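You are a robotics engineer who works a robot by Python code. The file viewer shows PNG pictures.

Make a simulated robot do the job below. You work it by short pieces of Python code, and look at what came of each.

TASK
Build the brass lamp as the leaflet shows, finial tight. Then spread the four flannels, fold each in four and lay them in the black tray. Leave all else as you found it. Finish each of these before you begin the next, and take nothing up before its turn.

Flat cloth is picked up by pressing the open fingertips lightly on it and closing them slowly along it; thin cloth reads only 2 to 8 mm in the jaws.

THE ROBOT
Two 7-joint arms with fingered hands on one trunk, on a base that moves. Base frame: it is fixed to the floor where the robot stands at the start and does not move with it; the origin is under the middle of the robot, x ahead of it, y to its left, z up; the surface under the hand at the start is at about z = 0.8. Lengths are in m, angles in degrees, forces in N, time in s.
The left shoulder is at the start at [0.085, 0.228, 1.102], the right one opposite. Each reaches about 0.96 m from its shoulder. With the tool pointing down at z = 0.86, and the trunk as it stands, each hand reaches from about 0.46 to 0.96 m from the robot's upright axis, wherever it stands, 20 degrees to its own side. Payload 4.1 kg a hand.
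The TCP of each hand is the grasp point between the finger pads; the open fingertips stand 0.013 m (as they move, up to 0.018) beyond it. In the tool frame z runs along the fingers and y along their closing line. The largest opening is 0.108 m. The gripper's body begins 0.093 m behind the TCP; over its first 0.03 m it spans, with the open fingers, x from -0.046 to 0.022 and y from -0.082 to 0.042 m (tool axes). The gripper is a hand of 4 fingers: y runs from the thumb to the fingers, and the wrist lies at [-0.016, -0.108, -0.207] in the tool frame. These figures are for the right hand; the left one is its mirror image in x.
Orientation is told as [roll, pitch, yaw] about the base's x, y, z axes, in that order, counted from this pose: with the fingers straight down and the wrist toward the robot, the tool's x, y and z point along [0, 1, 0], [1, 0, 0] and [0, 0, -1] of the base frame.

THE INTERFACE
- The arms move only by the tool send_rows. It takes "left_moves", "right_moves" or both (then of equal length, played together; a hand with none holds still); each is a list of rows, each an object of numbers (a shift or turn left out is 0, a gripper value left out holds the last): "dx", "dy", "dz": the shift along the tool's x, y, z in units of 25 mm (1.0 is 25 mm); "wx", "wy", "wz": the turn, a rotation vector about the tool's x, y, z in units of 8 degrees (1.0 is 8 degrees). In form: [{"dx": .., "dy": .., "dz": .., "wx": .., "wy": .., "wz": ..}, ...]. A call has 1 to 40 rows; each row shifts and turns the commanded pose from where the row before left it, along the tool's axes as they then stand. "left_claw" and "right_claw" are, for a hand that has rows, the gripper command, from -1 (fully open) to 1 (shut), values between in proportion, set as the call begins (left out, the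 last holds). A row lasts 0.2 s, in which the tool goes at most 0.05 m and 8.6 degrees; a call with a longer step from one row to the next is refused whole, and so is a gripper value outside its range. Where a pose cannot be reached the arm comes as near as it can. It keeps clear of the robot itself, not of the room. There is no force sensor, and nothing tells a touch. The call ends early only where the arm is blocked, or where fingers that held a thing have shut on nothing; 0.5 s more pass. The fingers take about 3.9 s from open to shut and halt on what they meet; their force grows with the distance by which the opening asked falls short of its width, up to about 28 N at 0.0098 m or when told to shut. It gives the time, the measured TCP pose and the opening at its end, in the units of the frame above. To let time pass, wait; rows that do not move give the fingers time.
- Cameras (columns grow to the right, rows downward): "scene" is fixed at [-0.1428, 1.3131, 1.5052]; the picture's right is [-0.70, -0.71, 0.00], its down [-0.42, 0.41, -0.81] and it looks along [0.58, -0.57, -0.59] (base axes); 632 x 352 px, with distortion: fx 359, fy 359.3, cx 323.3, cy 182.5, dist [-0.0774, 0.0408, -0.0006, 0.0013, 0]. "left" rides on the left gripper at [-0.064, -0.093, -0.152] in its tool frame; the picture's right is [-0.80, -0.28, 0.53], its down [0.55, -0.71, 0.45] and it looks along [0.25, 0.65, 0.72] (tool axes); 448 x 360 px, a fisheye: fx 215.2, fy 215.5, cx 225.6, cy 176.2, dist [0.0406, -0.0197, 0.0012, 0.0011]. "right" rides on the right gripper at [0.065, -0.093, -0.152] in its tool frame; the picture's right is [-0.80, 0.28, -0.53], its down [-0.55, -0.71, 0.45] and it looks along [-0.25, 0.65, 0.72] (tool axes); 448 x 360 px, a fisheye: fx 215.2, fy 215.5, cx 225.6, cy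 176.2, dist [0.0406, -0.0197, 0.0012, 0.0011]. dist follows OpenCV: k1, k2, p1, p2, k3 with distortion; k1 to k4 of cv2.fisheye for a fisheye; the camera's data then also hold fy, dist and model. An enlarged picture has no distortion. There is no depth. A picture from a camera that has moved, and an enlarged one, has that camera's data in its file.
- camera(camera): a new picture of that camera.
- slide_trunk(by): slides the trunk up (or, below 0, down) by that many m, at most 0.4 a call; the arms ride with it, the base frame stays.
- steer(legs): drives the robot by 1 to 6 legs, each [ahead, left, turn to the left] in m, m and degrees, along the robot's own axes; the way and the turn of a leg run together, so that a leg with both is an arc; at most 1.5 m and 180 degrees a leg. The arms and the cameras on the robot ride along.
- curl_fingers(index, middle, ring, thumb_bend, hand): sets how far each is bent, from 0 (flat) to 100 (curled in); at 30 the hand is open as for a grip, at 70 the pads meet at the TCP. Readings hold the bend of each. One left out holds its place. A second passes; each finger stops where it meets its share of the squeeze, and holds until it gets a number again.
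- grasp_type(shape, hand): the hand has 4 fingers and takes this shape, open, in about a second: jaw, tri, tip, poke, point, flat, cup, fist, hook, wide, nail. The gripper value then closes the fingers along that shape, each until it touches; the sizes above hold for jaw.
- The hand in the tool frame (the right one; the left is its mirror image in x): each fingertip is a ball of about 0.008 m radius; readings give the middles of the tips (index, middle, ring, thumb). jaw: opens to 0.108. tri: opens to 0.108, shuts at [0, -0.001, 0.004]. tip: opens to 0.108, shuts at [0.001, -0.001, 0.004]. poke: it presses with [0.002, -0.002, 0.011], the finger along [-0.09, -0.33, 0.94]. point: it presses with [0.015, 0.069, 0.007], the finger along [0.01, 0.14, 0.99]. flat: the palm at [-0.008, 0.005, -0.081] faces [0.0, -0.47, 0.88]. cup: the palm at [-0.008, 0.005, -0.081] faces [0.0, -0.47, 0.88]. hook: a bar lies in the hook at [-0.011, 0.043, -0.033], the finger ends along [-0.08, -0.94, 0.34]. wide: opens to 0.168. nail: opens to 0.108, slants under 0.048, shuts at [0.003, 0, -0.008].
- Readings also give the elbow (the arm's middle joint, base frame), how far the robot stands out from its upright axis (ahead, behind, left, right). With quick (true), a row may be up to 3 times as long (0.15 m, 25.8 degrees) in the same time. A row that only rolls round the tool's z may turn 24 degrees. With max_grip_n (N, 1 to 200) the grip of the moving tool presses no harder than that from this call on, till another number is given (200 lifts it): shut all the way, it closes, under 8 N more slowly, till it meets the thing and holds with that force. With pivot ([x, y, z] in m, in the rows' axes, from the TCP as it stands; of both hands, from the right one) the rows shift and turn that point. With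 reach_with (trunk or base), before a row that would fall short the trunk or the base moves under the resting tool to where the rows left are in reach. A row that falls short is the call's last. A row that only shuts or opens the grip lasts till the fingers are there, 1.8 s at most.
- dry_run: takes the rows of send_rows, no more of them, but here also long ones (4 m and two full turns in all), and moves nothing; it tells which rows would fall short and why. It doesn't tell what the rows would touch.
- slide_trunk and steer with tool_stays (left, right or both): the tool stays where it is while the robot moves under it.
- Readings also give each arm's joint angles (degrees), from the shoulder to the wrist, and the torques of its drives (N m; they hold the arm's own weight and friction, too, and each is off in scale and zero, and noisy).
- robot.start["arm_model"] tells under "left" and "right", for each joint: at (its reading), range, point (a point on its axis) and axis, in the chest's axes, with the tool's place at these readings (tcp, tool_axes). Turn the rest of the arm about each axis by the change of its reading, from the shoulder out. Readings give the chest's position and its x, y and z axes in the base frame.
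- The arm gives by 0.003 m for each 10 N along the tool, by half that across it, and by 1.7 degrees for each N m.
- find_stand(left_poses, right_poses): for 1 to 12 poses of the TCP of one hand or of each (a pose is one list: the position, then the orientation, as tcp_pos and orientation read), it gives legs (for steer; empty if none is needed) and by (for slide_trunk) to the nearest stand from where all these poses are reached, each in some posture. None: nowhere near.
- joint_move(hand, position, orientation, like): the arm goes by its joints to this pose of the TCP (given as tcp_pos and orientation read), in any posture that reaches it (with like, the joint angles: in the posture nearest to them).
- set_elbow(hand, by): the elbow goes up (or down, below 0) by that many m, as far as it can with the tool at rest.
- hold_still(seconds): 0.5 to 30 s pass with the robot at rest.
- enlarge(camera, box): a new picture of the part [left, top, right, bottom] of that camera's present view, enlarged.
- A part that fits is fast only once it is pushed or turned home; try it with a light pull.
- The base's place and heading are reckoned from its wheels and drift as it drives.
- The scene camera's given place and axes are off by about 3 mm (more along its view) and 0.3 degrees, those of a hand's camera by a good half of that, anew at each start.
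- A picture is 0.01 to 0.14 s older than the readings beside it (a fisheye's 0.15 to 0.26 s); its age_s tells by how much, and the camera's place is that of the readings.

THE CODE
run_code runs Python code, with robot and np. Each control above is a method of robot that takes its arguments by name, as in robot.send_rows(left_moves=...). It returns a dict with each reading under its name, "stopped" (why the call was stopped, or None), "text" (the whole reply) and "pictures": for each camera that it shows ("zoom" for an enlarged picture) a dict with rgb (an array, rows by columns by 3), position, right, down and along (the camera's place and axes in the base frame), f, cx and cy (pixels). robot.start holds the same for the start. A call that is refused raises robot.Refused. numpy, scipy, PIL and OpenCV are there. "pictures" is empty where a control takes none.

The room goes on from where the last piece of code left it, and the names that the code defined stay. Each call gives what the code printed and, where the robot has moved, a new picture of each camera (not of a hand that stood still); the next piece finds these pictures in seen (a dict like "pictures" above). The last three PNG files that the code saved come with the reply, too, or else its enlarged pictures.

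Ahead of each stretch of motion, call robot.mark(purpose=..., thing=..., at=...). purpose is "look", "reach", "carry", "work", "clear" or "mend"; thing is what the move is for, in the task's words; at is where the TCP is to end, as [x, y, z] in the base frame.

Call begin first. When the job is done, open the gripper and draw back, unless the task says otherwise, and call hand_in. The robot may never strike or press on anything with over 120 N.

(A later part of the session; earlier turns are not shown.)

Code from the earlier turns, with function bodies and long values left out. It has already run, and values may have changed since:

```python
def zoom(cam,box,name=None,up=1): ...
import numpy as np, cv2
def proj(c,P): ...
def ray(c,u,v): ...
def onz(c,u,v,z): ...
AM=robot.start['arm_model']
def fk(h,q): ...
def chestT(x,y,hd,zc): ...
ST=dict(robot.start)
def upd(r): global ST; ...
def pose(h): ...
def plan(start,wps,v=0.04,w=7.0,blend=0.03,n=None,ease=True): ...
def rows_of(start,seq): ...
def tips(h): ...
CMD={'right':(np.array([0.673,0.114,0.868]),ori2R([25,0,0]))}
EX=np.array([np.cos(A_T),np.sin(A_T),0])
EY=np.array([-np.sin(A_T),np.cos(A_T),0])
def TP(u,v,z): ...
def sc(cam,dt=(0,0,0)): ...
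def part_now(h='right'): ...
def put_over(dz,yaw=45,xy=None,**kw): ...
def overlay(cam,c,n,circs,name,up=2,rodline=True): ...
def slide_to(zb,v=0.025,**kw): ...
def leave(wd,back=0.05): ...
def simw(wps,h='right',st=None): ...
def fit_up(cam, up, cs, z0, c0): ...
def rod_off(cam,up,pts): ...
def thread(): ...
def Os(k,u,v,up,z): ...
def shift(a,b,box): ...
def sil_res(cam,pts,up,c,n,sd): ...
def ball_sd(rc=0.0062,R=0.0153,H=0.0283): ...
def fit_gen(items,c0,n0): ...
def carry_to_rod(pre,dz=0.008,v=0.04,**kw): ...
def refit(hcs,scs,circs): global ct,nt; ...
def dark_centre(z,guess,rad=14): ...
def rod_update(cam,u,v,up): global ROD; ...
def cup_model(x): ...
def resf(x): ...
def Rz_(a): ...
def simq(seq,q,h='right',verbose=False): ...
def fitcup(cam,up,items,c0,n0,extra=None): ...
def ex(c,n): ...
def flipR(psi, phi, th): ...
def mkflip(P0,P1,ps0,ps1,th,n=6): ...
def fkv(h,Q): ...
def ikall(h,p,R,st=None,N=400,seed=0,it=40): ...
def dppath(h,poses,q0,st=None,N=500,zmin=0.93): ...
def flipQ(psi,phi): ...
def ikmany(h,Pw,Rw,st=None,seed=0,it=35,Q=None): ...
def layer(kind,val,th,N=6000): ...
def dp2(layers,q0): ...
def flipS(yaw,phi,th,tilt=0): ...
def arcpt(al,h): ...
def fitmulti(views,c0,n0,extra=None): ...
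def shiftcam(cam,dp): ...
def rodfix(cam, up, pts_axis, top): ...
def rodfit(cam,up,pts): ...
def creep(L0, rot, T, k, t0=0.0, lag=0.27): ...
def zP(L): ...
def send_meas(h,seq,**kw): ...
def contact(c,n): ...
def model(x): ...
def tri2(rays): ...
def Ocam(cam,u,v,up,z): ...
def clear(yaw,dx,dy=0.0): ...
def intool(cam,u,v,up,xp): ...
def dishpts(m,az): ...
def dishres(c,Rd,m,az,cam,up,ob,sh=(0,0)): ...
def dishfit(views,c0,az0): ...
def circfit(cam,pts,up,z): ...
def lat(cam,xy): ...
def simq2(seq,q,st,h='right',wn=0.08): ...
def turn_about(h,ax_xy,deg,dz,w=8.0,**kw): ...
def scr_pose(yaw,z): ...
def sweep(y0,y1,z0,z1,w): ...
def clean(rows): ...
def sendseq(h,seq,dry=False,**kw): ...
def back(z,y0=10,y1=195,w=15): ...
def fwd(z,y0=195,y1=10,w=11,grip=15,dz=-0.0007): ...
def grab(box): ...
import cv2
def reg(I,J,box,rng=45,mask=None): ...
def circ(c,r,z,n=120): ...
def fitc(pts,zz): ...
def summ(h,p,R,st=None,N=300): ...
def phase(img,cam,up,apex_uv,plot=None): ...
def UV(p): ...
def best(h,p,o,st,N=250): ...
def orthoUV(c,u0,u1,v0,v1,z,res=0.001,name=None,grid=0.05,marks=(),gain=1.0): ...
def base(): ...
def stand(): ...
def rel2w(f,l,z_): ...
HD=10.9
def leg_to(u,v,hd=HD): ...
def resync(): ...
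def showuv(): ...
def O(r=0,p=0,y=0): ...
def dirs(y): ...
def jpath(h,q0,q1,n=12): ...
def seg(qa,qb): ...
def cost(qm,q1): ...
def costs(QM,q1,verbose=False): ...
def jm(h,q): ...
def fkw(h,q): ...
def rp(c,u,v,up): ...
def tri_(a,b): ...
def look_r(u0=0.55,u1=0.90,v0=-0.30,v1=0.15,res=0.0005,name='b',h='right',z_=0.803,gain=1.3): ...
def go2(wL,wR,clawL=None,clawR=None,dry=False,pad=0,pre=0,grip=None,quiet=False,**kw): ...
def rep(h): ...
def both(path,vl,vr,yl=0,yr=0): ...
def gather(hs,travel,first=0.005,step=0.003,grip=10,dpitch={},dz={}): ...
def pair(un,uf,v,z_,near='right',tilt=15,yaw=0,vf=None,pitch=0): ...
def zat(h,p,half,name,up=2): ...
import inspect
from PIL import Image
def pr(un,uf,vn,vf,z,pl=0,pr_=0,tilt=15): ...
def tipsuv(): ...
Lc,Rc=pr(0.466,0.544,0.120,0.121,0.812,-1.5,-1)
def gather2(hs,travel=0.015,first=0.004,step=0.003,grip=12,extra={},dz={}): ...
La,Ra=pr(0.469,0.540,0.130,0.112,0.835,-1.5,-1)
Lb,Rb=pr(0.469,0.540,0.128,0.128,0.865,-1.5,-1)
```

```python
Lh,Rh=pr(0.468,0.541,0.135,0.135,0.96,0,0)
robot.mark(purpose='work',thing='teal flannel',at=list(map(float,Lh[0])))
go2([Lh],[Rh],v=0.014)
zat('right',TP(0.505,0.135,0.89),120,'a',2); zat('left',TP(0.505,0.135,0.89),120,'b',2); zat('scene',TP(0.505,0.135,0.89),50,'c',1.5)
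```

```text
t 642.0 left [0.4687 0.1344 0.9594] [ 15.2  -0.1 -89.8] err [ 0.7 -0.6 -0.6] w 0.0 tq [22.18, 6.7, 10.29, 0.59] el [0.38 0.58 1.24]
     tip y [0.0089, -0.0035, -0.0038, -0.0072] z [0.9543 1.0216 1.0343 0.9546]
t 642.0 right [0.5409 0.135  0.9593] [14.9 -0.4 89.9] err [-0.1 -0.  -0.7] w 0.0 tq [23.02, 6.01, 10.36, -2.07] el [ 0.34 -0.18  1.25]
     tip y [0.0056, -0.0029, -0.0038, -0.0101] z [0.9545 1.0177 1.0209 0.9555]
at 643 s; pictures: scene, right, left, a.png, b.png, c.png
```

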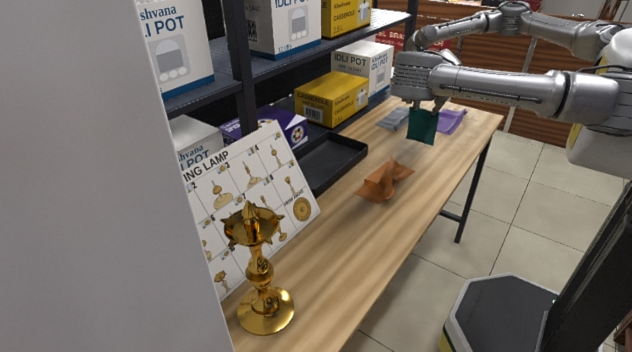

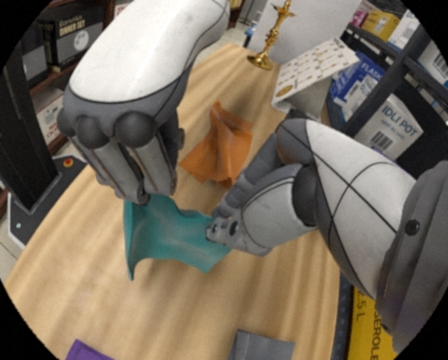

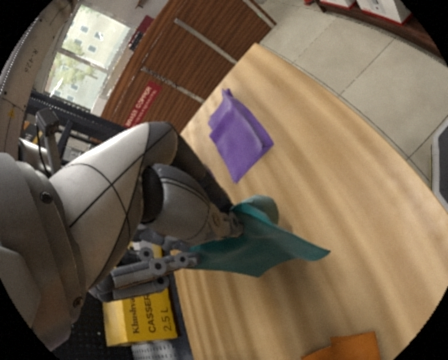

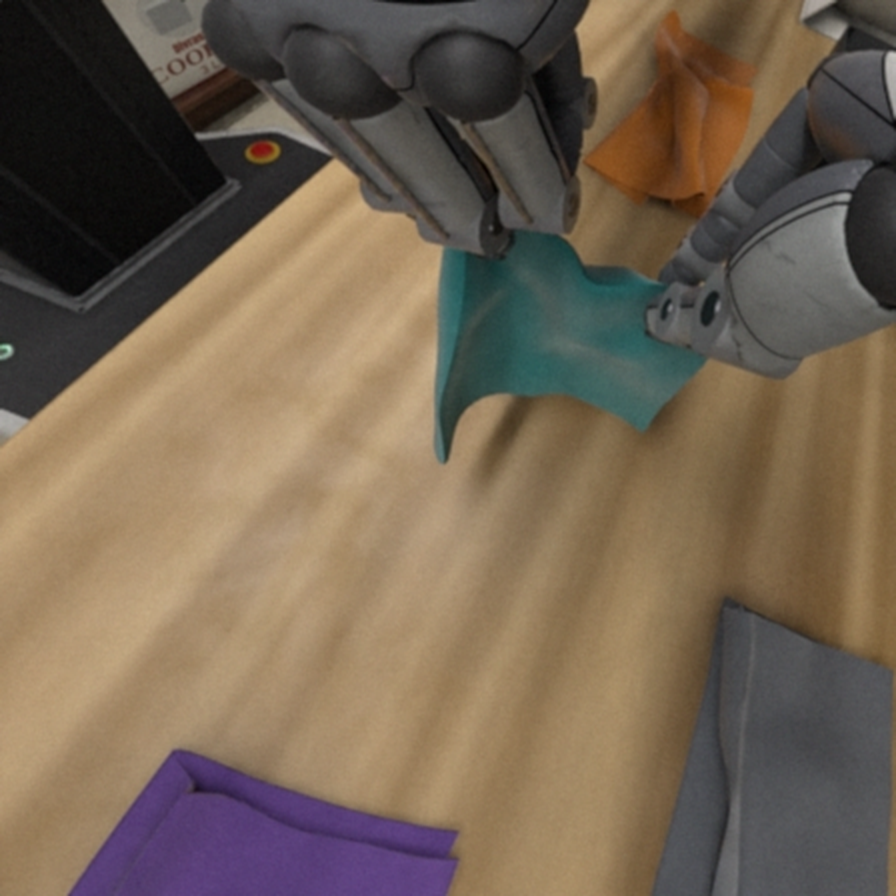

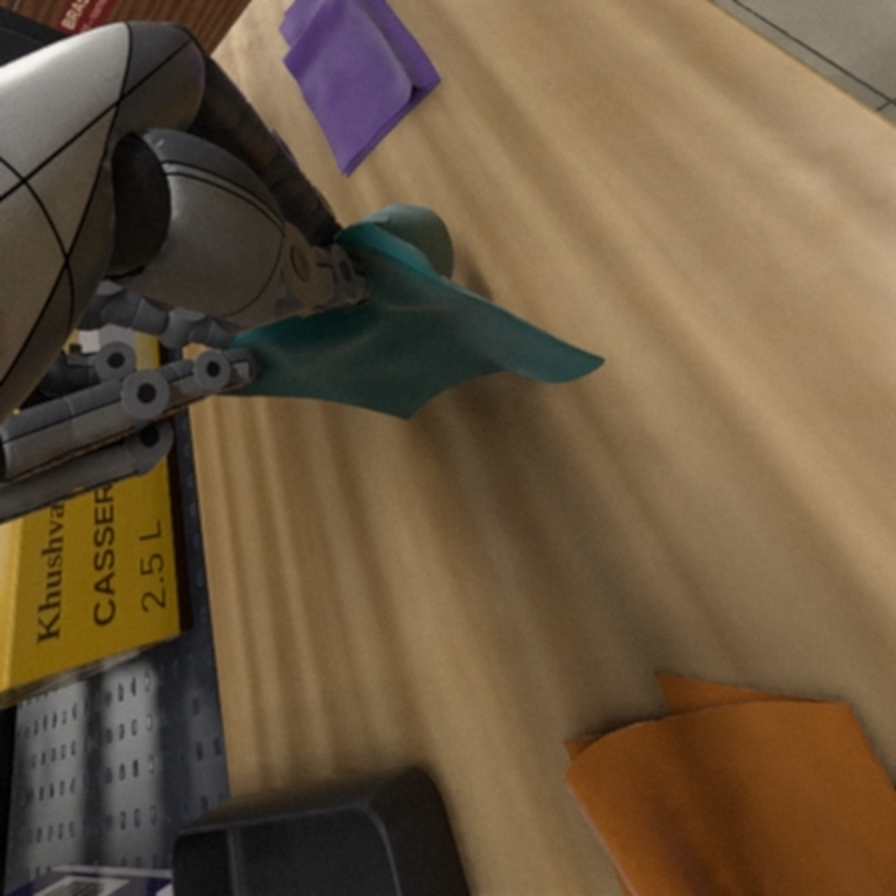

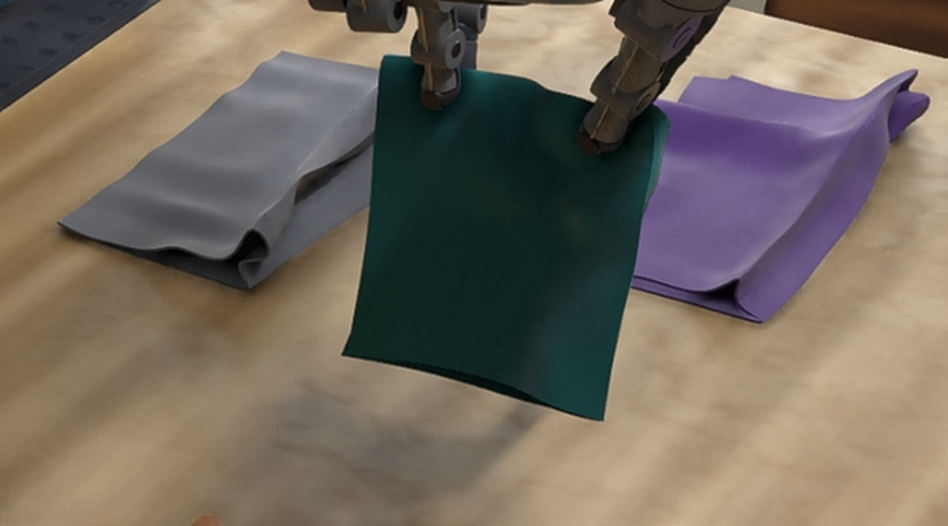

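```python
z1=zoom('scene',[280,115,390,205],'a',2)
print(z1['rgb'].shape, z1['f'], z1.keys())
print(robot.camera(camera='left')['text'][:1500])
```

```text
(351, 632, 3) 1395.0 dict_keys(['position', 'right', 'down', 'along', 'f', 'cx', 'cy', 'age_s', 'rgb'])
taken
at 643 s; pictures: a.png
```

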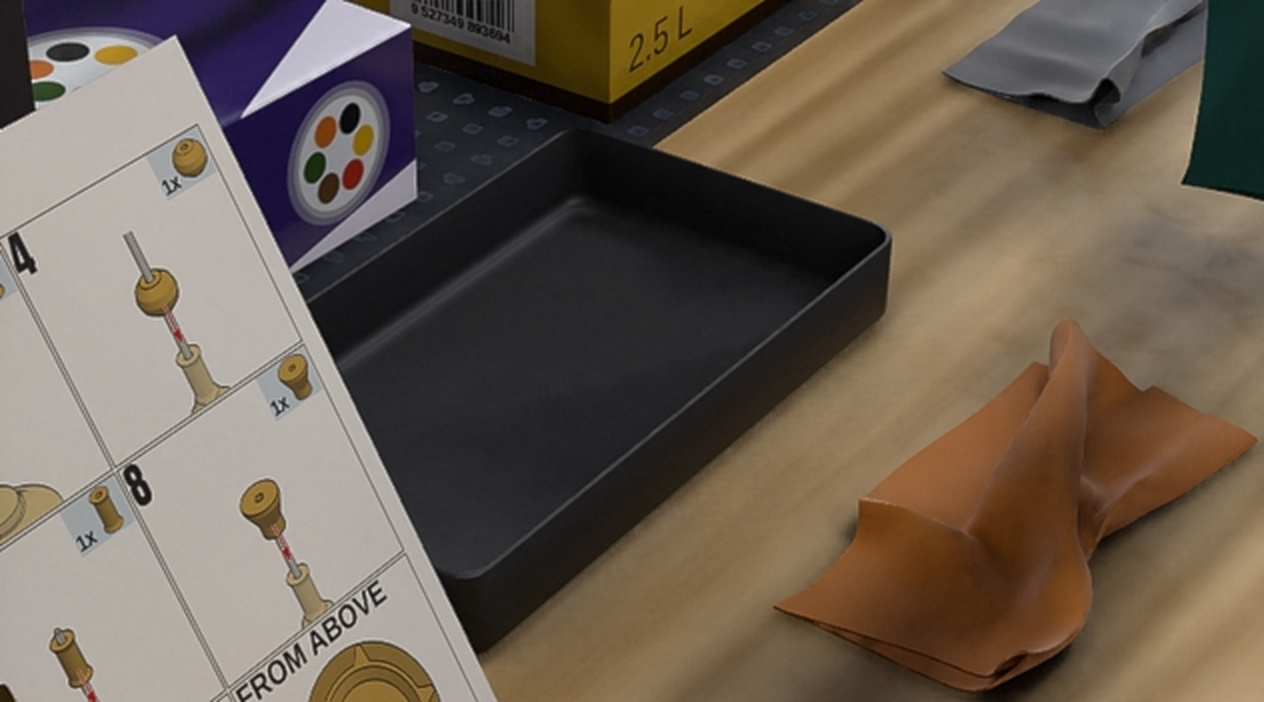

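```python
zs=sc(z1)
def oz(c,x,y,z,up=2): return np.round(UV(onz(c,(x+0.5)/up-0.5,(y+0.5)/up-0.5,z)),4)
print('bottom near edge',oz(zs,490,640,0.8005),oz(zs,880,322,0.8005))
for z in (0.84,0.845,0.85):
    print(z,'rim near',oz(zs,500,566,z),oz(zs,880,250,z),'right',oz(zs,875,222,z),oz(zs,600,131,z),'far',oz(zs,550,136,z),oz(zs,310,300,z),'left',oz(zs,445,572,z))
print('leaflet',oz(zs,495,702,0.82))
# check scene offset with the pinch tips: teal corners
zc=zat('scene',TP(0.505,0.135,0.89),50,None)
print('proj tips',[np.round(proj(sc(zc),[tips(h)[i]])[0]*1.5) for h,i in (('left',3),('right',0))])
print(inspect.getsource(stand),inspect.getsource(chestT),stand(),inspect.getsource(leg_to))
print({k:v for k,v in ST.items() if 'stand' in k or 'out' in k or 'extent' in k}, ST.keys())
print(AM['left']['range'])
```

```text
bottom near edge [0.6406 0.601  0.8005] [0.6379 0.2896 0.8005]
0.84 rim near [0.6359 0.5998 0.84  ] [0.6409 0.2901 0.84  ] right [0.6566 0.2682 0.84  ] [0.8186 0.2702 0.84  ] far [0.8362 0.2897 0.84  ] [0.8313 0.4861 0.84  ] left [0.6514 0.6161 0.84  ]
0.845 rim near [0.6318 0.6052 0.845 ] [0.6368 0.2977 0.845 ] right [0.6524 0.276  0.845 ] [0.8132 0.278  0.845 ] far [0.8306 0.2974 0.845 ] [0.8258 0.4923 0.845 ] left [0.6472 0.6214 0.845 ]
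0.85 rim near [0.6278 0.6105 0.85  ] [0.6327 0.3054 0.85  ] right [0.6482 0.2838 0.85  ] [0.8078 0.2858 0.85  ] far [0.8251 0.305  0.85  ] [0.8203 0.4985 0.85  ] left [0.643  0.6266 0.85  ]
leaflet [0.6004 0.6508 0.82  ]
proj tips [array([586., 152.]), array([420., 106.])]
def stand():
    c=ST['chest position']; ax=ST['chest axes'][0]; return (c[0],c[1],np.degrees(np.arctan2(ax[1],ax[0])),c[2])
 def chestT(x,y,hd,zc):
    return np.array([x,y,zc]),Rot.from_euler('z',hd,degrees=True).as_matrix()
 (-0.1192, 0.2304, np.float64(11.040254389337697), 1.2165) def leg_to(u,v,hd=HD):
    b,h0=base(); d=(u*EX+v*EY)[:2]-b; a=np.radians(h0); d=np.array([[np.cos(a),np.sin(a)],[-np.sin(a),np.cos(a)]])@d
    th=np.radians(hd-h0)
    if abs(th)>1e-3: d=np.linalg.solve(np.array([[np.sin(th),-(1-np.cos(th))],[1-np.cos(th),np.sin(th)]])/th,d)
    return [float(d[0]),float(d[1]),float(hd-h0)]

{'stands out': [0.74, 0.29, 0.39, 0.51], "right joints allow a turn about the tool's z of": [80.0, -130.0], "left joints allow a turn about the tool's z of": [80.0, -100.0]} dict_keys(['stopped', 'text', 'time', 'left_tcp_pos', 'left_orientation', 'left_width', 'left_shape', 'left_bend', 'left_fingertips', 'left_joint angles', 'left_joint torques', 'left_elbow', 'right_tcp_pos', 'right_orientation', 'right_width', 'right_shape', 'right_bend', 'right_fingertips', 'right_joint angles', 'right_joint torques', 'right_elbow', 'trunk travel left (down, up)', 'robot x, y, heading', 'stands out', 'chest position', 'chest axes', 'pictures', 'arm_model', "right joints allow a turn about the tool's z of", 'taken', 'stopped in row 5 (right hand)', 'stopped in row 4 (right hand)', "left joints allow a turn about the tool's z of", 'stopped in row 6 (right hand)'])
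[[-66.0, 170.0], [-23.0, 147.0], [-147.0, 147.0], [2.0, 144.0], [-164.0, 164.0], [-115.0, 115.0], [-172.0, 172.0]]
at 643 s; pictures: 886_zoom.png
```

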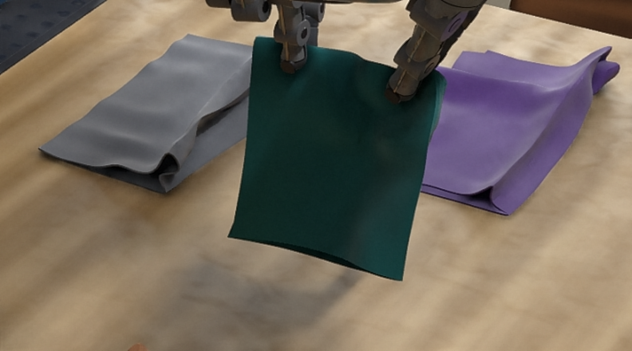

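```python
def st_at(u,v,zc=1.2165):
    p=TP(u+0.0075,v,0); return (p[0],p[1],HD,zc)
print(stand(),st_at(-0.0812,0.2502))
def simpair(keys,bu,bv,zc=1.2165,q0=None,start=None,show=True,tilt=15):
    # keys: list of (un,v,z,pitch); start = present arm pose carried along with base
    st=st_at(bu,bv,zc); b0=UV(np.r_[base()[0],0]); sh=TP(bu-b0[0],bv-b0[1],zc-stand()[3])
    res={}
    for k,h in enumerate(('left','right')):
        wps=[pr(un,un+0.073,v,v,z,p,-p,tilt)[k] for un,v,z,p in keys]
        cur=(CMD[h][0]+sh,CMD[h][1]); q=np.array(ST[h+'_joint angles'],float)
        for w_ in wps:
            seq=plan(cur,[w_],v=0.015,w=4); out=simq2(seq,q,st,h); q=out[-1][0]; cur=seq[-1]
            if show: print('  ',h,np.round(UV(w_[0]),3),'e',np.round(max(np.linalg.norm(o[1]) for o in out),4),'m',round(min(o[2] for o in out)),'q',np.round(q),'el',np.round(UV(out[-1][3]),2),'wr',np.round(UV(out[-1][4]),2))
for bu,bv in ((0.04,0.42),(0.08,0.45)):
    print(bu,bv); simpair([(0.682,0.48,0.99,0),(0.682,0.48,0.93,0),(0.682,0.33,0.83,0),(0.682,0.59,0.99,0),(0.682,0.59,0.93,0),(0.682,0.47,0.83,0)],bu,bv)
```

```text
(-0.1192, 0.2304, np.float64(11.040254389337697), 1.2165) (np.float64(-0.11968203696179869), np.float64(0.2317497357682952), 10.9, 1.2165)
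0.04 0.42
   left [0.682 0.48  0.99 ] e 0.0 m 27 q [ 78.  55. -77. 111.  87. -43. -22.] el [0.45 0.87 1.24] wr [0.64 0.59 1.19]
   left [0.682 0.48  0.93 ] e 0.0 m 33 q [ 70.  52. -76. 109.  80. -41. -23.] el [0.45 0.87 1.19] wr [0.64 0.59 1.13]
   left [0.682 0.33  0.83 ] e 0.0 m 35 q [ 63.  27. -75.  92.  62. -44. -16.] el [0.48 0.74 1.08] wr [0.64 0.44 1.03]
   left [0.682 0.59  0.99 ] e 0.0 m 33 q [ 61.  63. -56. 111.  94. -55. -38.] el [0.39 0.93 1.19] wr [0.64 0.7  1.19]
   left [0.682 0.59  0.93 ] e 0.0 m 33 q [ 56.  60. -57. 110.  89. -52. -40.] el [0.39 0.93 1.15] wr [0.64 0.7  1.13]
   left [0.682 0.47  0.83 ] e 0.0 m 35 q [ 52.  41. -64. 102.  69. -48. -30.] el [0.43 0.84 1.07] wr [0.64 0.58 1.03]
   right [0.755 0.48  0.99 ] e 0.0 m 33 q [ 83.  14. -53.  42. 107. -82. -45.] el [0.52 0.22 1.19] wr [0.82 0.37 1.19]
   right [0.755 0.48  0.93 ] e 0.0 m 33 q [ 79.  10. -51.  35. 102. -81. -51.] el [0.51 0.24 1.16] wr [0.82 0.37 1.13]
   right [0.755 0.33  0.83 ] e 0.0 m 32 q [ 67.  19. -48.  37.  99. -83. -64.] el [0.5  0.15 1.1 ] wr [0.82 0.22 1.03]
   right [0.755 0.59  0.99 ] e 0.0218 m 15 q [ 90.  -5. -38.  17.  91. -82. -51.] el [0.48 0.34 1.22] wr [0.8  0.47 1.18]
   right [0.755 0.59  0.93 ] e 0.0279 m 15 q [ 86.  -6. -41.  17.  91. -79. -53.] el [0.48 0.34 1.18] wr [0.8  0.47 1.12]
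   right [0.755 0.47  0.83 ] e 0.0266 m 15 q [ 76.   1. -42.  17.  91. -79. -65.] el [0.49 0.28 1.13] wr [0.81 0.36 1.03]
0.08 0.45
   left [0.682 0.48  0.99 ] e 0.0 m 25 q [ 80.  54. -81. 119.  78. -41. -10.] el [0.5  0.89 1.25] wr [0.64 0.59 1.19]
   left [0.682 0.48  0.93 ] e 0.0 m 26 q [ 71.  51. -80. 116.  70. -41. -10.] el [0.49 0.89 1.19] wr [0.64 0.59 1.13]
   left [0.682 0.33  0.83 ] e 0.0 m 28 q [ 62.  25. -77.  97.  54. -46.  -6.] el [0.52 0.75 1.07] wr [0.64 0.44 1.03]
   left [0.682 0.59  0.99 ] e 0.0 m 24 q [ 62.  64. -60. 120.  87. -52. -28.] el [0.43 0.97 1.19] wr [0.64 0.7  1.19]
   left [0.682 0.59  0.93 ] e 0.0 m 24 q [ 56.  61. -62. 118.  81. -49. -30.] el [0.43 0.96 1.16] wr [0.64 0.7  1.13]
   left [0.682 0.47  0.83 ] e 0.0 m 26 q [ 52.  41. -67. 108.  60. -48. -20.] el [0.46 0.87 1.06] wr [0.64 0.58 1.03]
   right [0.755 0.48  0.99 ] e 0.0 m 38 q [ 77.  26. -58.  66. 110. -77. -34.] el [0.55 0.16 1.18] wr [0.82 0.37 1.19]
   right [0.755 0.48  0.93 ] e 0.0 m 38 q [ 72.  23. -57.  64. 105. -75. -38.] el [0.55 0.17 1.14] wr [0.82 0.37 1.13]
   right [0.755 0.33  0.83 ] e 0.0 m 36 q [ 60.  31. -53.  62. 103. -79. -54.] el [0.51 0.09 1.09] wr [0.82 0.22 1.03]
   right [0.755 0.59  0.99 ] e 0.0 m 33 q [ 81.  10. -52.  51. 101. -78. -34.] el [0.55 0.27 1.18] wr [0.82 0.48 1.19]
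   right [0.755 0.59  0.93 ] e 0.0 m 30 q [ 78.   7. -53.  46.  99. -75. -39.] el [0.54 0.28 1.15] wr [0.82 0.48 1.13]
   right [0.755 0.47  0.83 ] e 0.0 m 30 q [ 65.  17. -53.  54.  98. -75. -47.] el [0.53 0.2  1.08] wr [0.82 0.36 1.03]
at 643 s; pictures: none, as the robot has not moved
```

```python
z2=zoom('scene',[340,0,560,150],None)
im=np.array(Image.fromarray(z2['rgb']).resize((z2['rgb'].shape[1]*2,z2['rgb'].shape[0]*2),Image.LANCZOS))
c_,Rc_=chestT(*stand())
for h in ('left','right'):
    x,Rx,P,A=fk(h,np.array(ST[h+'_joint angles'])); P=P@Rc_.T+c_; A=A@Rc_.T
    print(h,[np.round(UV(p),3) for p in P[3:]], np.round([UV(a) for a in A[4:]],2))
    for i,p in enumerate(P):
        q=proj(sc(z2),[p])[0]*2; d=np.dot(p-sc(z2)['position'],sc(z2)['along'])
        cv2.circle(im,(int(q[0]),int(q[1])),3,(255,0,0),-1); cv2.putText(im,str(i+1),(int(q[0])+4,int(q[1])),0,0.5,(255,0,0),1)
        if i in(3,5): cv2.circle(im,(int(q[0]),int(q[1])),int(0.05*z2['f']*2/d),(255,255,0),1)
Image.fromarray(im).save('a.png')
z3=zoom('scene',[150,0,430,160],'b',2)
p=robot.camera(camera='right')['pictures']['right']; z4=zoom('right',[250,0,448,200],'c',2)
```

```text
left [array([0.387, 0.574, 1.239]), array([0.403, 0.47 , 1.204]), array([0.428, 0.241, 1.167]), array([0.44 , 0.208, 1.125])] [[ 0.14  0.95  0.29]
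 [-0.85  0.27 -0.45]
 [-0.22  0.6   0.77]]
right [array([ 0.346, -0.182,  1.246]), array([ 0.434, -0.118,  1.232]), array([0.607, 0.022, 1.16 ]), array([0.596, 0.056, 1.118])] [[ 0.6   0.79 -0.15]
 [ 0.58 -0.56 -0.59]
 [-0.2   0.61 -0.77]]
at 643 s; pictures: a.png, b.png, c.png
```

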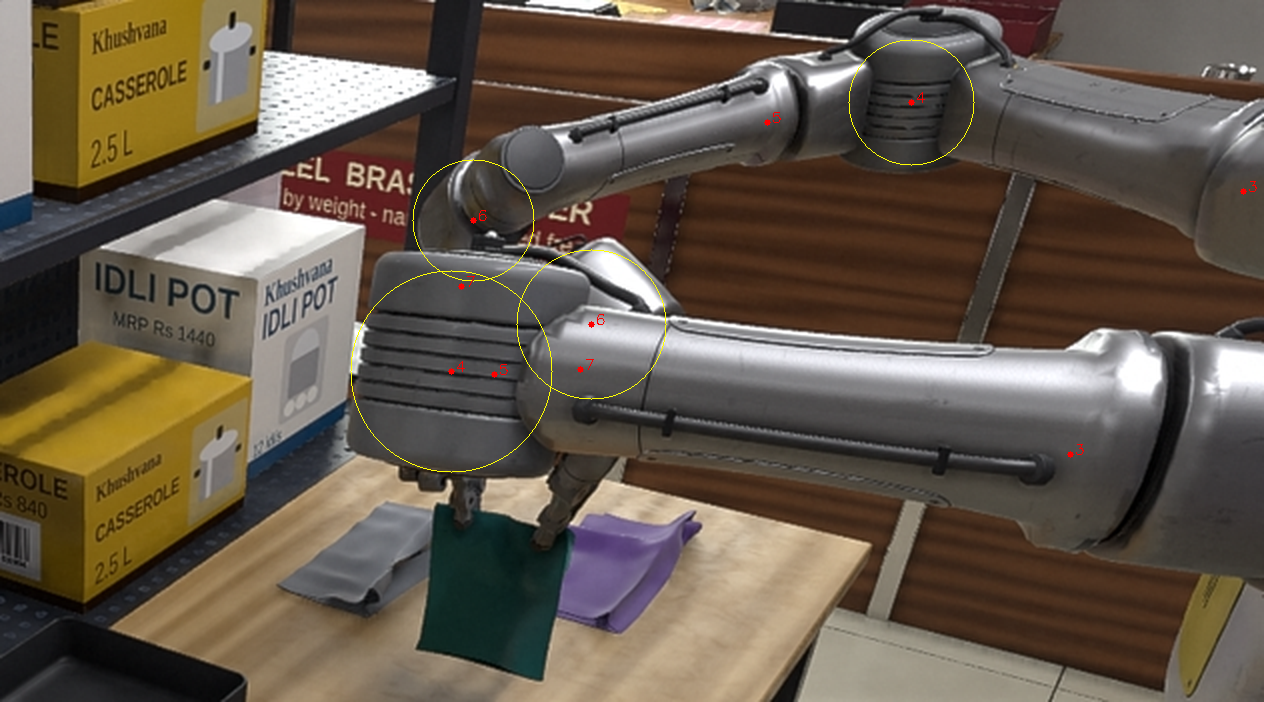

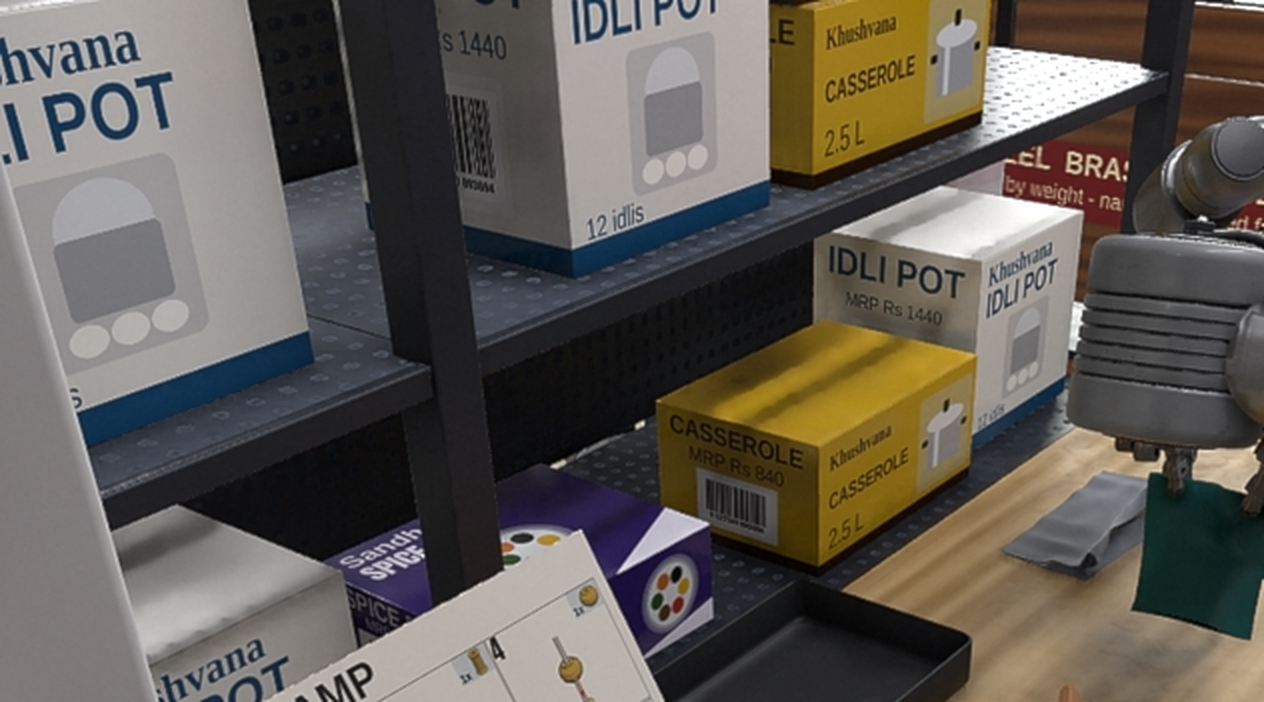

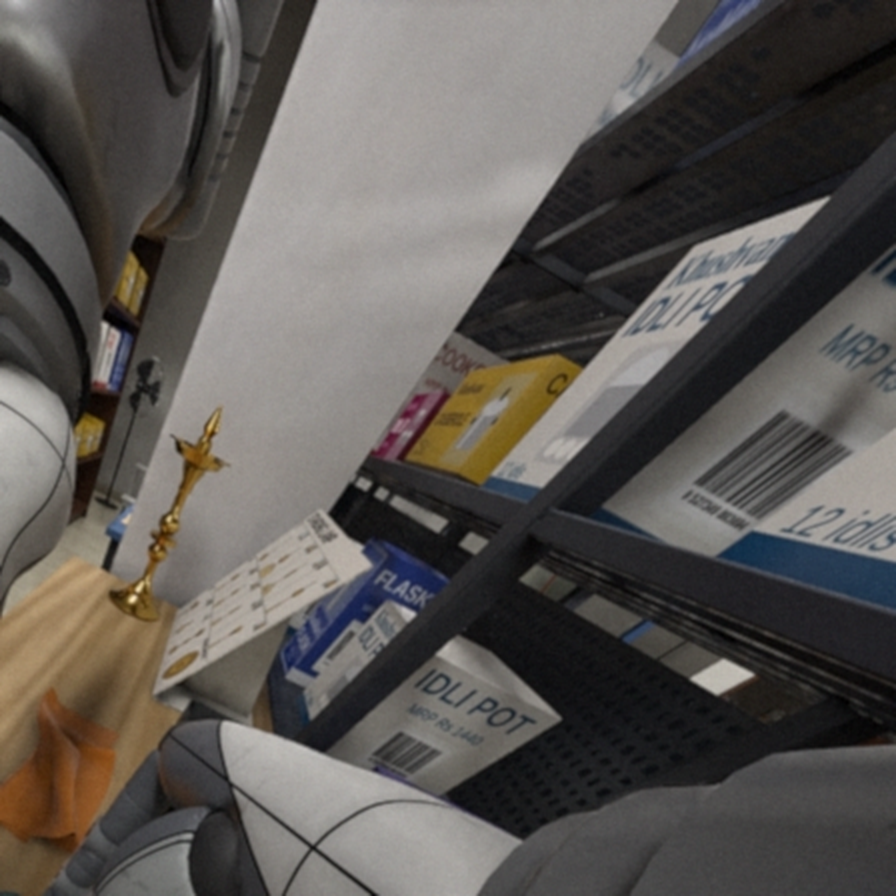

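```python
s3=sc(z3)
print('shelf top at post',tri_(rp(s3,478,347,2),rp(z4,553,508,2)))
print('shelf bottom at post',tri_(rp(s3,482,378,2),rp(z4,530,540,2)))
print('leaflet top right',tri_(rp(s3,582,530,2),rp(z4,372,562,2)))
print('lamp top', )
for z in (1.17,1.19,1.21): print(z,oz(s3,478,347,z),oz(s3,1165,72,z))
p=robot.camera(camera='scene')['pictures']['scene']
print('lamp top',tri_(ray(sc(p),249.5,201),rp(z4,219,407,2)),'lamp dish',tri_(ray(sc(p),285,216.5),rp(z4,230,465,2)))
```

```text
shelf top at post (array([0.8376, 0.6362, 1.1658]), np.float64(1.6))
shelf bottom at post (array([0.8428, 0.6313, 1.1419]), np.float64(1.5))
leaflet top right (array([0.7369, 0.6573, 1.0716]), np.float64(3.3))
lamp top
1.17 [0.8249 0.6478 1.17  ] [ 0.8451 -0.4511  1.17  ]
1.19 [0.7821 0.687  1.19  ] [ 0.8011 -0.348   1.19  ]
1.21 [0.7392 0.7262 1.21  ] [ 0.7571 -0.2449  1.21  ]
lamp top (array([0.4901, 0.9994, 1.1207]), np.float64(6.5)) lamp dish (array([0.5152, 0.9171, 1.0505]), np.float64(43.0))
at 643 s; pictures: none, as the robot has not moved
```

```python
zr=zat('right',TP(0.495,0.135,0.89),70,'a',1); zl=zat('left',TP(0.495,0.135,0.89),80,'b',1); zc=zat('scene',TP(0.505,0.135,0.89),40,'c',1.5)
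```

```text
at 643 s; pictures: a.png, b.png, c.png
```

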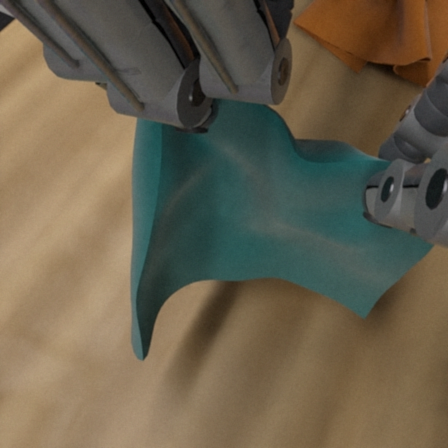

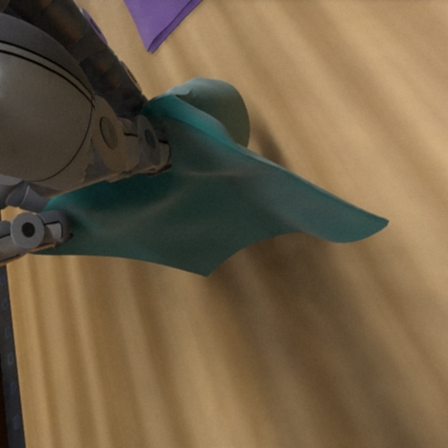

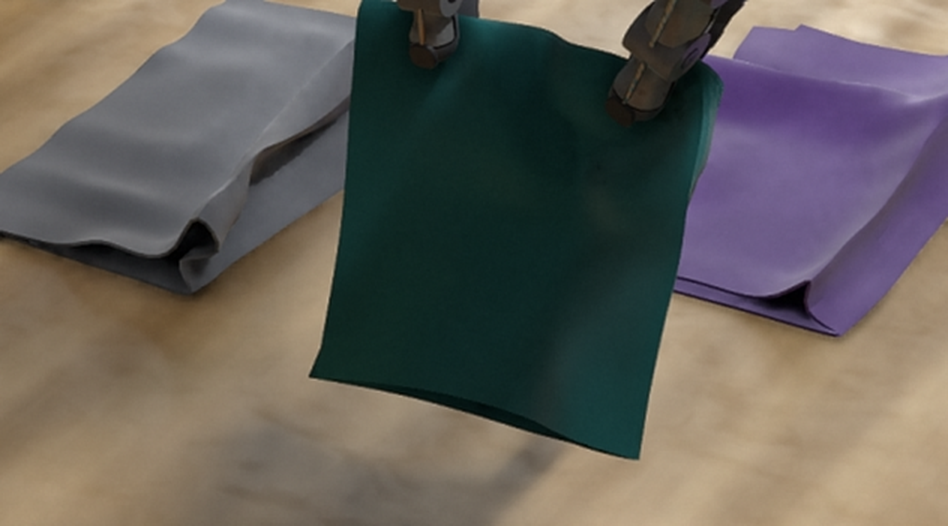

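```python
s=sc(zc,dt=tuple(TP(0.005,0.004,0.004)))
print('+v near',tri_(rp(zl,388,222,1),rp(s,638,459,1.5)),'+v far',tri_(rp(zl,207,275,1),rp(s,310,376,1.5)))
for z in (0.845,0.855): print(z,'-v near',oz(zr,141,359,z,1),'bend',oz(zr,175,290,z,1),oz(zr,260,279,z,1),'-v far',oz(zr,366,317,z,1), '+v', oz(zl,388,222,z,1),oz(zl,300,233,z,1),oz(zl,207,275,z,1))
```

```text
+v near (array([0.433 , 0.1859, 0.8717]), np.float64(1.3)) +v far (array([0.5496, 0.16  , 0.8474]), np.float64(5.3))
0.845 -v near [0.4796 0.0694 0.845 ] bend [0.4776 0.0973 0.845 ] [0.5094 0.1151 0.845 ] -v far [0.5627 0.1178 0.845 ] +v [0.4396 0.1807 0.845 ] [0.4806 0.1662 0.845 ] [0.5448 0.1603 0.845 ]
0.855 -v near [0.481  0.0683 0.855 ] bend [0.4791 0.0953 0.855 ] [0.5097 0.1124 0.855 ] -v far [0.5611 0.115  0.855 ] +v [0.4366 0.1826 0.855 ] [0.476  0.1687 0.855 ] [0.5375 0.163  0.855 ]
at 643 s; pictures: none, as the robot has not moved
```

```python
def pq(un,v,z,tl=28,tr=2,yr=86,p=0,d=0.073):
    return (TP(un,v,z),O(tl,p,-90)),(TP(un+d,v,z),O(tr,-p,yr))
def leafd(p):
    u,v,z=UV(p); n=np.array([-0.865,0.5]); s=(u-0.58)*n[0]+(z-0.8005)*n[1]; t=(u-0.58)*0.5+(z-0.8005)*0.865
    return np.sqrt(s**2+max(0,0.652-v)**2+max(0,t-0.315)**2)
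def simp(keys,bu,bv,zc=None,first=None):
    zc=zc or stand()[3]; b0=UV(np.r_[base()[0],0]); sh=TP(bu-b0[0],bv-b0[1],zc-stand()[3]); st=st_at(bu,bv,zc)
    for k,h in enumerate(('left','right')):
        cur=(CMD[h][0]+sh,CMD[h][1]); q=np.array(ST[h+'_joint angles'],float)
        for kk in keys:
            w_=kk[k]; seq=plan(cur,[w_],v=0.015,w=4); out=simq2(seq,q,st,h); q=out[-1][0]; cur=seq[-1]
            el,wr=out[-1][3],out[-1][4]
            print('  ',h,np.round(UV(w_[0]),3),'e',np.round(max(np.linalg.norm(o[1]) for o in out),4),'m',round(min(o[2] for o in out)),'q',np.round(q),'el',np.round(UV(el),2),'wr',np.round(UV(wr),3), 'leaf %.3f'%min(leafd(wr+(el-wr)*t) for t in np.linspace(0,1,9)) if k==0 else '')
for bu,bv in ((0.04,0.36),(0.02,0.38)):
    print(bu,bv); simp([pq(0.682,0.39,0.99),pq(0.682,0.40,0.925),pq(0.682,0.55,0.83),pq(0.682,0.56,0.90)],bu,bv)
```

```text
0.04 0.36
   left [0.682 0.39  0.99 ] e 0.0 m 26 q [ 76.  53. -81. 118.  58. -38.  -5.] el [0.45 0.81 1.22] wr [0.599 0.498 1.18 ] leaf 0.224
   left [0.682 0.4   0.925] e 0.0 m 26 q [ 66.  51. -79. 115.  51. -38.  -8.] el [0.44 0.81 1.16] wr [0.599 0.508 1.115] leaf 0.193
   left [0.682 0.55  0.83 ] e 0.0 m 29 q [ 54.  63. -79. 110.  64. -24. -33.] el [0.37 0.88 1.14] wr [0.599 0.658 1.02 ] leaf 0.093
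   left [0.682 0.56  0.9  ] e 0.0 m 28 q [ 57.  68. -74. 116.  72. -30. -36.] el [0.36 0.9  1.18] wr [0.599 0.668 1.09 ] leaf 0.128
   right [0.755 0.39  0.99 ] e 0.0 m 38 q [ 78.  29. -61.  72. 100. -66. -32.] el [0.51 0.06 1.19] wr [0.771 0.28  1.196] 
   right [0.755 0.4   0.925] e 0.0 m 47 q [ 72.  24. -60.  69.  95. -64. -35.] el [0.5  0.07 1.14] wr [0.771 0.29  1.131] 
   right [0.755 0.55  0.83 ] e 0.0103 m 16 q [ 76.  -7. -55.  26.  90. -59. -52.] el [0.47 0.28 1.12] wr [0.761 0.437 1.034] 
   right [0.755 0.56  0.9  ] e 0.0088 m 15 q [ 81.  -5. -53.  30.  90. -63. -46.] el [0.48 0.27 1.15] wr [0.771 0.45  1.106] 
0.02 0.38
   left [0.682 0.39  0.99 ] e 0.0 m 28 q [ 77.  50. -81. 113.  60. -38.  -7.] el [0.45 0.8  1.22] wr [0.599 0.498 1.18 ] leaf 0.225
   left [0.682 0.4   0.925] e 0.0 m 31 q [ 68.  47. -79. 110.  54. -38. -10.] el [0.44 0.81 1.16] wr [0.599 0.508 1.115] leaf 0.193
   left [0.682 0.55  0.83 ] e 0.0 m 34 q [ 55.  59. -78. 107.  65. -26. -34.] el [0.37 0.89 1.13] wr [0.599 0.658 1.02 ] leaf 0.093
   left [0.682 0.56  0.9  ] e 0.0 m 32 q [ 58.  64. -73. 112.  72. -32. -36.] el [0.36 0.9  1.17] wr [0.599 0.668 1.09 ] leaf 0.128
   right [0.755 0.39  0.99 ] e 0.0 m 38 q [ 78.  28. -59.  67. 101. -68. -37.] el [0.49 0.08 1.19] wr [0.771 0.28  1.196] 
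   right [0.755 0.4   0.925] e 0.0 m 47 q [ 73.  24. -58.  63.  96. -66. -41.] el [0.49 0.1  1.14] wr [0.771 0.29  1.131] 
   right [0.755 0.55  0.83 ] e 0.0192 m 15 q [ 78.  -8. -52.  18.  92. -60. -59.] el [0.45 0.3  1.13] wr [0.752 0.435 1.034] 
   right [0.755 0.56  0.9  ] e 0.0177 m 15 q [ 85.  -7. -49.  17.  92. -65. -56.] el [0.45 0.31 1.17] wr [0.764 0.448 1.105]
at 643 s; pictures: none, as the robot has not moved
```

```python
def scan(keys,bu,bv,zc=None,hd=HD):
    zc=zc or stand()[3]; b0=UV(np.r_[base()[0],0]); sh=TP(bu-b0[0],bv-b0[1],zc-stand()[3]); st=st_at(bu,bv,zc)
    o_=[]
    for k,h in enumerate(('left','right')):
        cur=(CMD[h][0]+sh,CMD[h][1]); q=np.array(ST[h+'_joint angles'],float); allo=[]
        for kk in keys:
            seq=plan(cur,[kk[k]],v=0.025,w=6); out=simq2(seq,q,st,h); q=out[-1][0]; cur=seq[-1]; allo+=out
        e=max(np.linalg.norm(o[1]) for o in allo); m=min(o[2] for o in allo)
        ld=min(np.hypot(UV(o[3])[0]-0.487,UV(o[3])[1]-1.003) for o in allo)
        o_.append('%s e %.3f m %d q4min %d el %s'%(h,e,m,min(o[0][3] for o in allo),np.round(UV(allo[-1][3]),2))+(' lamp %.3f'%ld if k==0 else ''))
    print(bu,bv,zc,' | '.join(o_))
keys=[pq(0.682,0.39,0.99),pq(0.682,0.40,0.925),pq(0.682,0.55,0.83),pq(0.682,0.56,0.90)]
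for bu in (0.06,0.09,0.12):
    for bv in (0.30,0.34,0.38): scan(keys,bu,bv)
print(ST['trunk travel left (down, up)'])
Image.fromarray(seen['scene']['rgb'][100:352,400:632]).resize((928,1008),Image.LANCZOS).save('a.png')
```

```text
0.06 0.3 1.2165 left e 0.000 m 20 q4min 112 el [0.35 0.86 1.23] lamp 0.194 | right e 0.023 m 8 q4min 17 el [0.47 0.28 1.17]
0.06 0.34 1.2165 left e 0.000 m 21 q4min 113 el [0.37 0.89 1.21] lamp 0.163 | right e 0.001 m 12 q4min 20 el [0.51 0.24 1.15]
0.06 0.38 1.2165 left e 0.000 m 23 q4min 113 el [0.39 0.92 1.2 ] lamp 0.132 | right e 0.000 m 25 q4min 45 el [0.52 0.22 1.13]
0.09 0.3 1.2165 left e 0.000 m 14 q4min 117 el [0.36 0.87 1.24] lamp 0.177 | right e 0.000 m 14 q4min 33 el [0.53 0.21 1.15]
0.09 0.34 1.2165 left e 0.000 m 16 q4min 117 el [0.38 0.9  1.22] lamp 0.145 | right e 0.000 m 24 q4min 50 el [0.55 0.19 1.13]
0.09 0.38 1.2165 left e 0.000 m 18 q4min 117 el [0.4  0.93 1.2 ] lamp 0.114 | right e 0.000 m 31 q4min 60 el [0.55 0.19 1.13]
0.12 0.3 1.2165 left e 0.000 m 9 q4min 117 el [0.38 0.88 1.25] lamp 0.162 | right e 0.000 m 21 q4min 53 el [0.57 0.17 1.14]
0.12 0.34 1.2165 left e 0.000 m 11 q4min 117 el [0.4  0.91 1.22] lamp 0.129 | right e 0.000 m 29 q4min 63 el [0.58 0.16 1.13]
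0.12 0.38 1.2165 left e 0.000 m 13 q4min 117 el [0.42 0.94 1.2 ] lamp 0.095 | right e 0.000 m 35 q4min 70 el [0.58 0.16 1.13]
[-0.723, 0.217]
at 643 s; pictures: a.png
```

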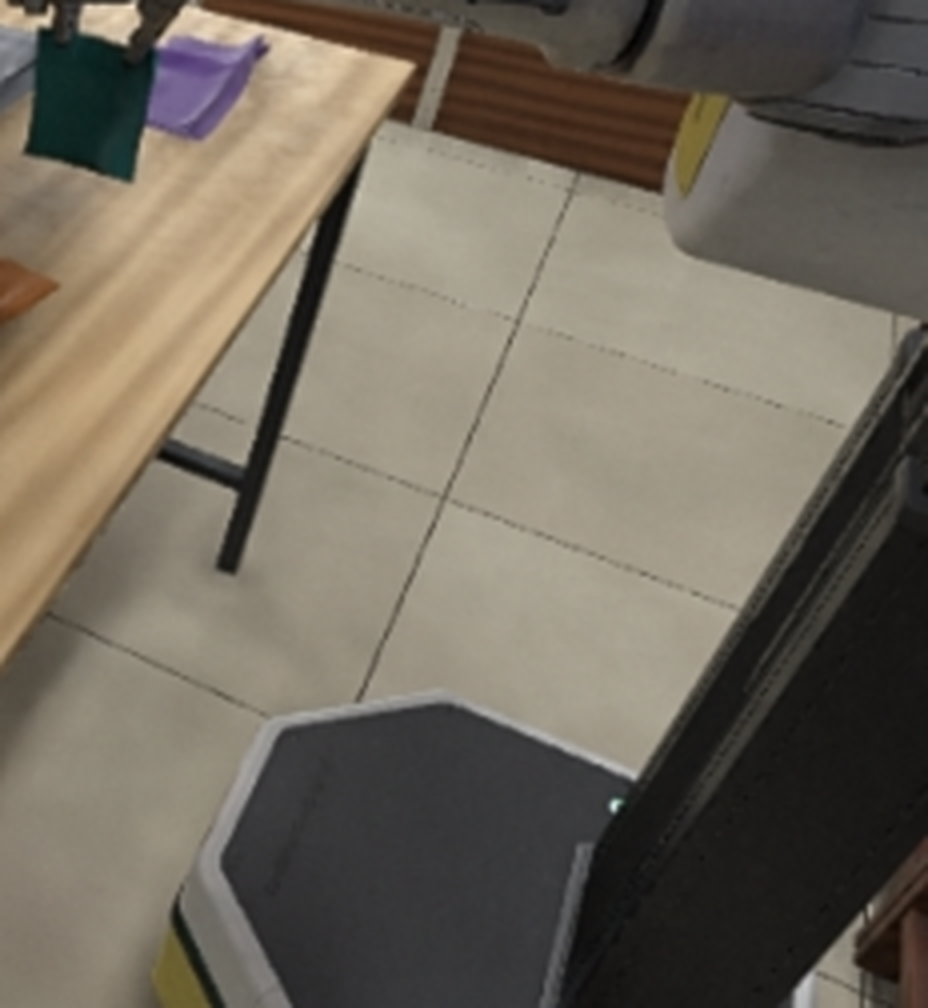

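```python
BT=(0.085,0.33)
b0=UV(np.r_[base()[0],0]); du,dv=BT[0]-b0[0],BT[1]-b0[1]
Lm,Rm=pq(0.682-0.03-du,0.38-dv,0.995)
if go2([Lm],[Rm],dry=True,v=0.025):
    robot.mark(purpose='carry',thing='teal flannel',at=list(map(float,TP(0.652,0.38,0.995))))
    go2([(TP(0.472,0.17,0.99),O(19,0,-90)),Lm],[(TP(0.545,0.17,0.99),O(11,0,89)),Rm],v=0.025)
    zat('scene',TP(0.52,0.30,0.93),60,'c',1.5); zat('right',TP(0.52,0.30,0.92),90,'a',1.5); zat('left',TP(0.52,0.30,0.92),90,'b',1.5)
```

```text
8 rows: every row is in reach
t 646.1 left [0.4867 0.3001 0.9947] [ 28.    0.1 -89.9] err [ 0.9 -0.1 -0.3] w 0.0 tq [18.87, 7.38, 10.0, 1.05] el [0.31 0.73 1.26]
     tip y [0.0089, -0.0035, -0.0038, -0.0072] z [0.9898 1.0537 1.0697 0.99  ]
t 646.1 right [0.5584 0.2991 0.9945] [ 2.  -0.1 86.1] err [-0.4 -1.1 -0.5] w 0.0 tq [23.63, 6.46, 10.77, -3.21] el [ 0.38 -0.08  1.29]
     tip y [0.0056, -0.0029, -0.0038, -0.0101] z [0.9892 1.057  1.0643 0.9905]
at 647 s; pictures: scene, right, left, c.png, a.png, b.png
```

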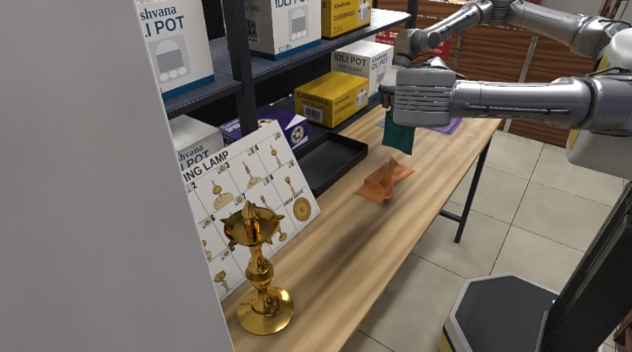

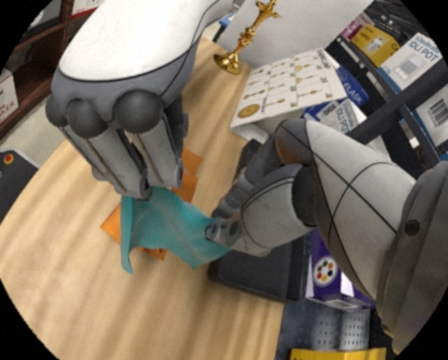

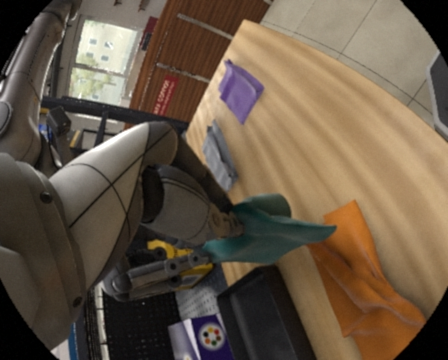

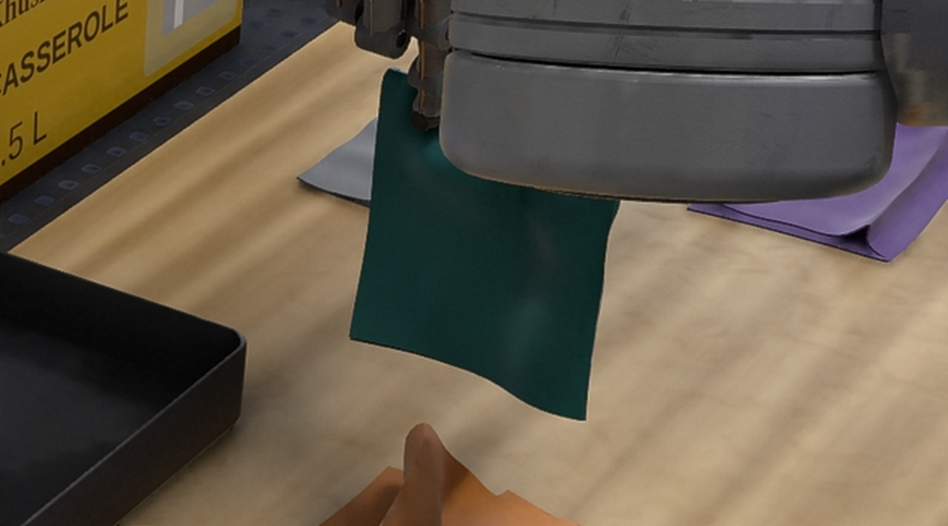

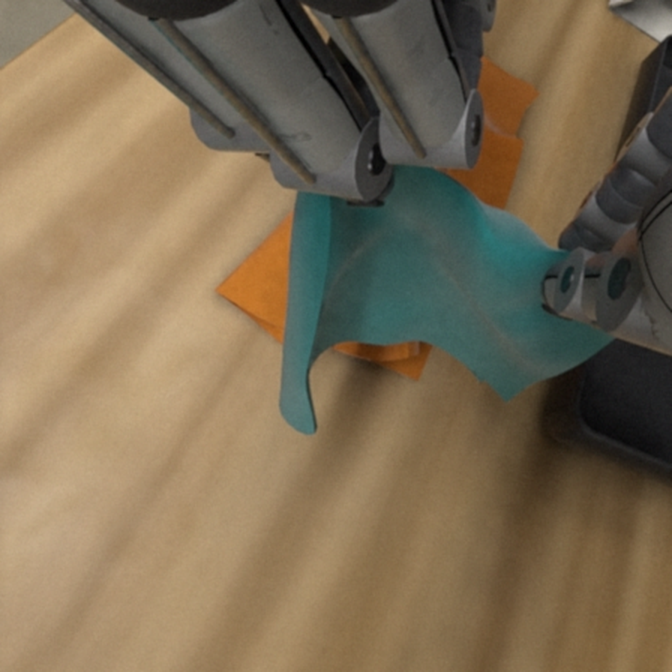

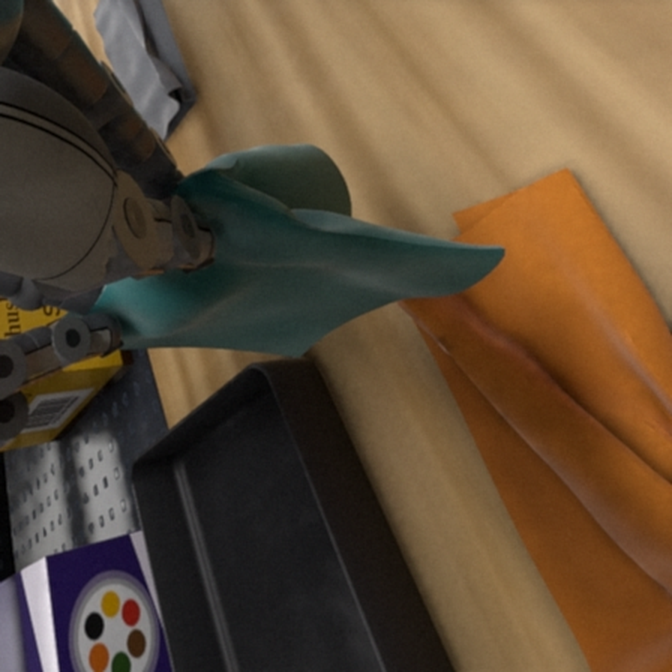

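```python
robot.mark(purpose='carry',thing='teal flannel',at=list(map(float,TP(0.652,0.38,0.995))))
r=upd(robot.steer(legs=[leg_to(*BT)])); resync(); print(r['stopped']); showuv()
zl=zat('left',TP(0.70,0.42,0.86),130,'b',2); zr=zat('right',TP(0.70,0.42,0.86),130,'a',2); zc=zoom('scene',[250,20,450,200],'c',2)
```

```text
None
t 649.0 base [0.085  0.3303] 10.8 chest z 1.217
  left [0.6494 0.3797 0.9949] [ 28.   0. -90.] w 0.0 q [ 81  61 -91 132  43 -37  12] el [0.47 0.81 1.26]
  right [0.7213 0.3789 0.9952] [ 2.  -0.1 86. ] w 0.0 q [ 93  39 -88  94 114 -42 -22] el [ 0.54 -0.    1.29]
at 650 s; pictures: scene, right, left, b.png, a.png, c.png
```

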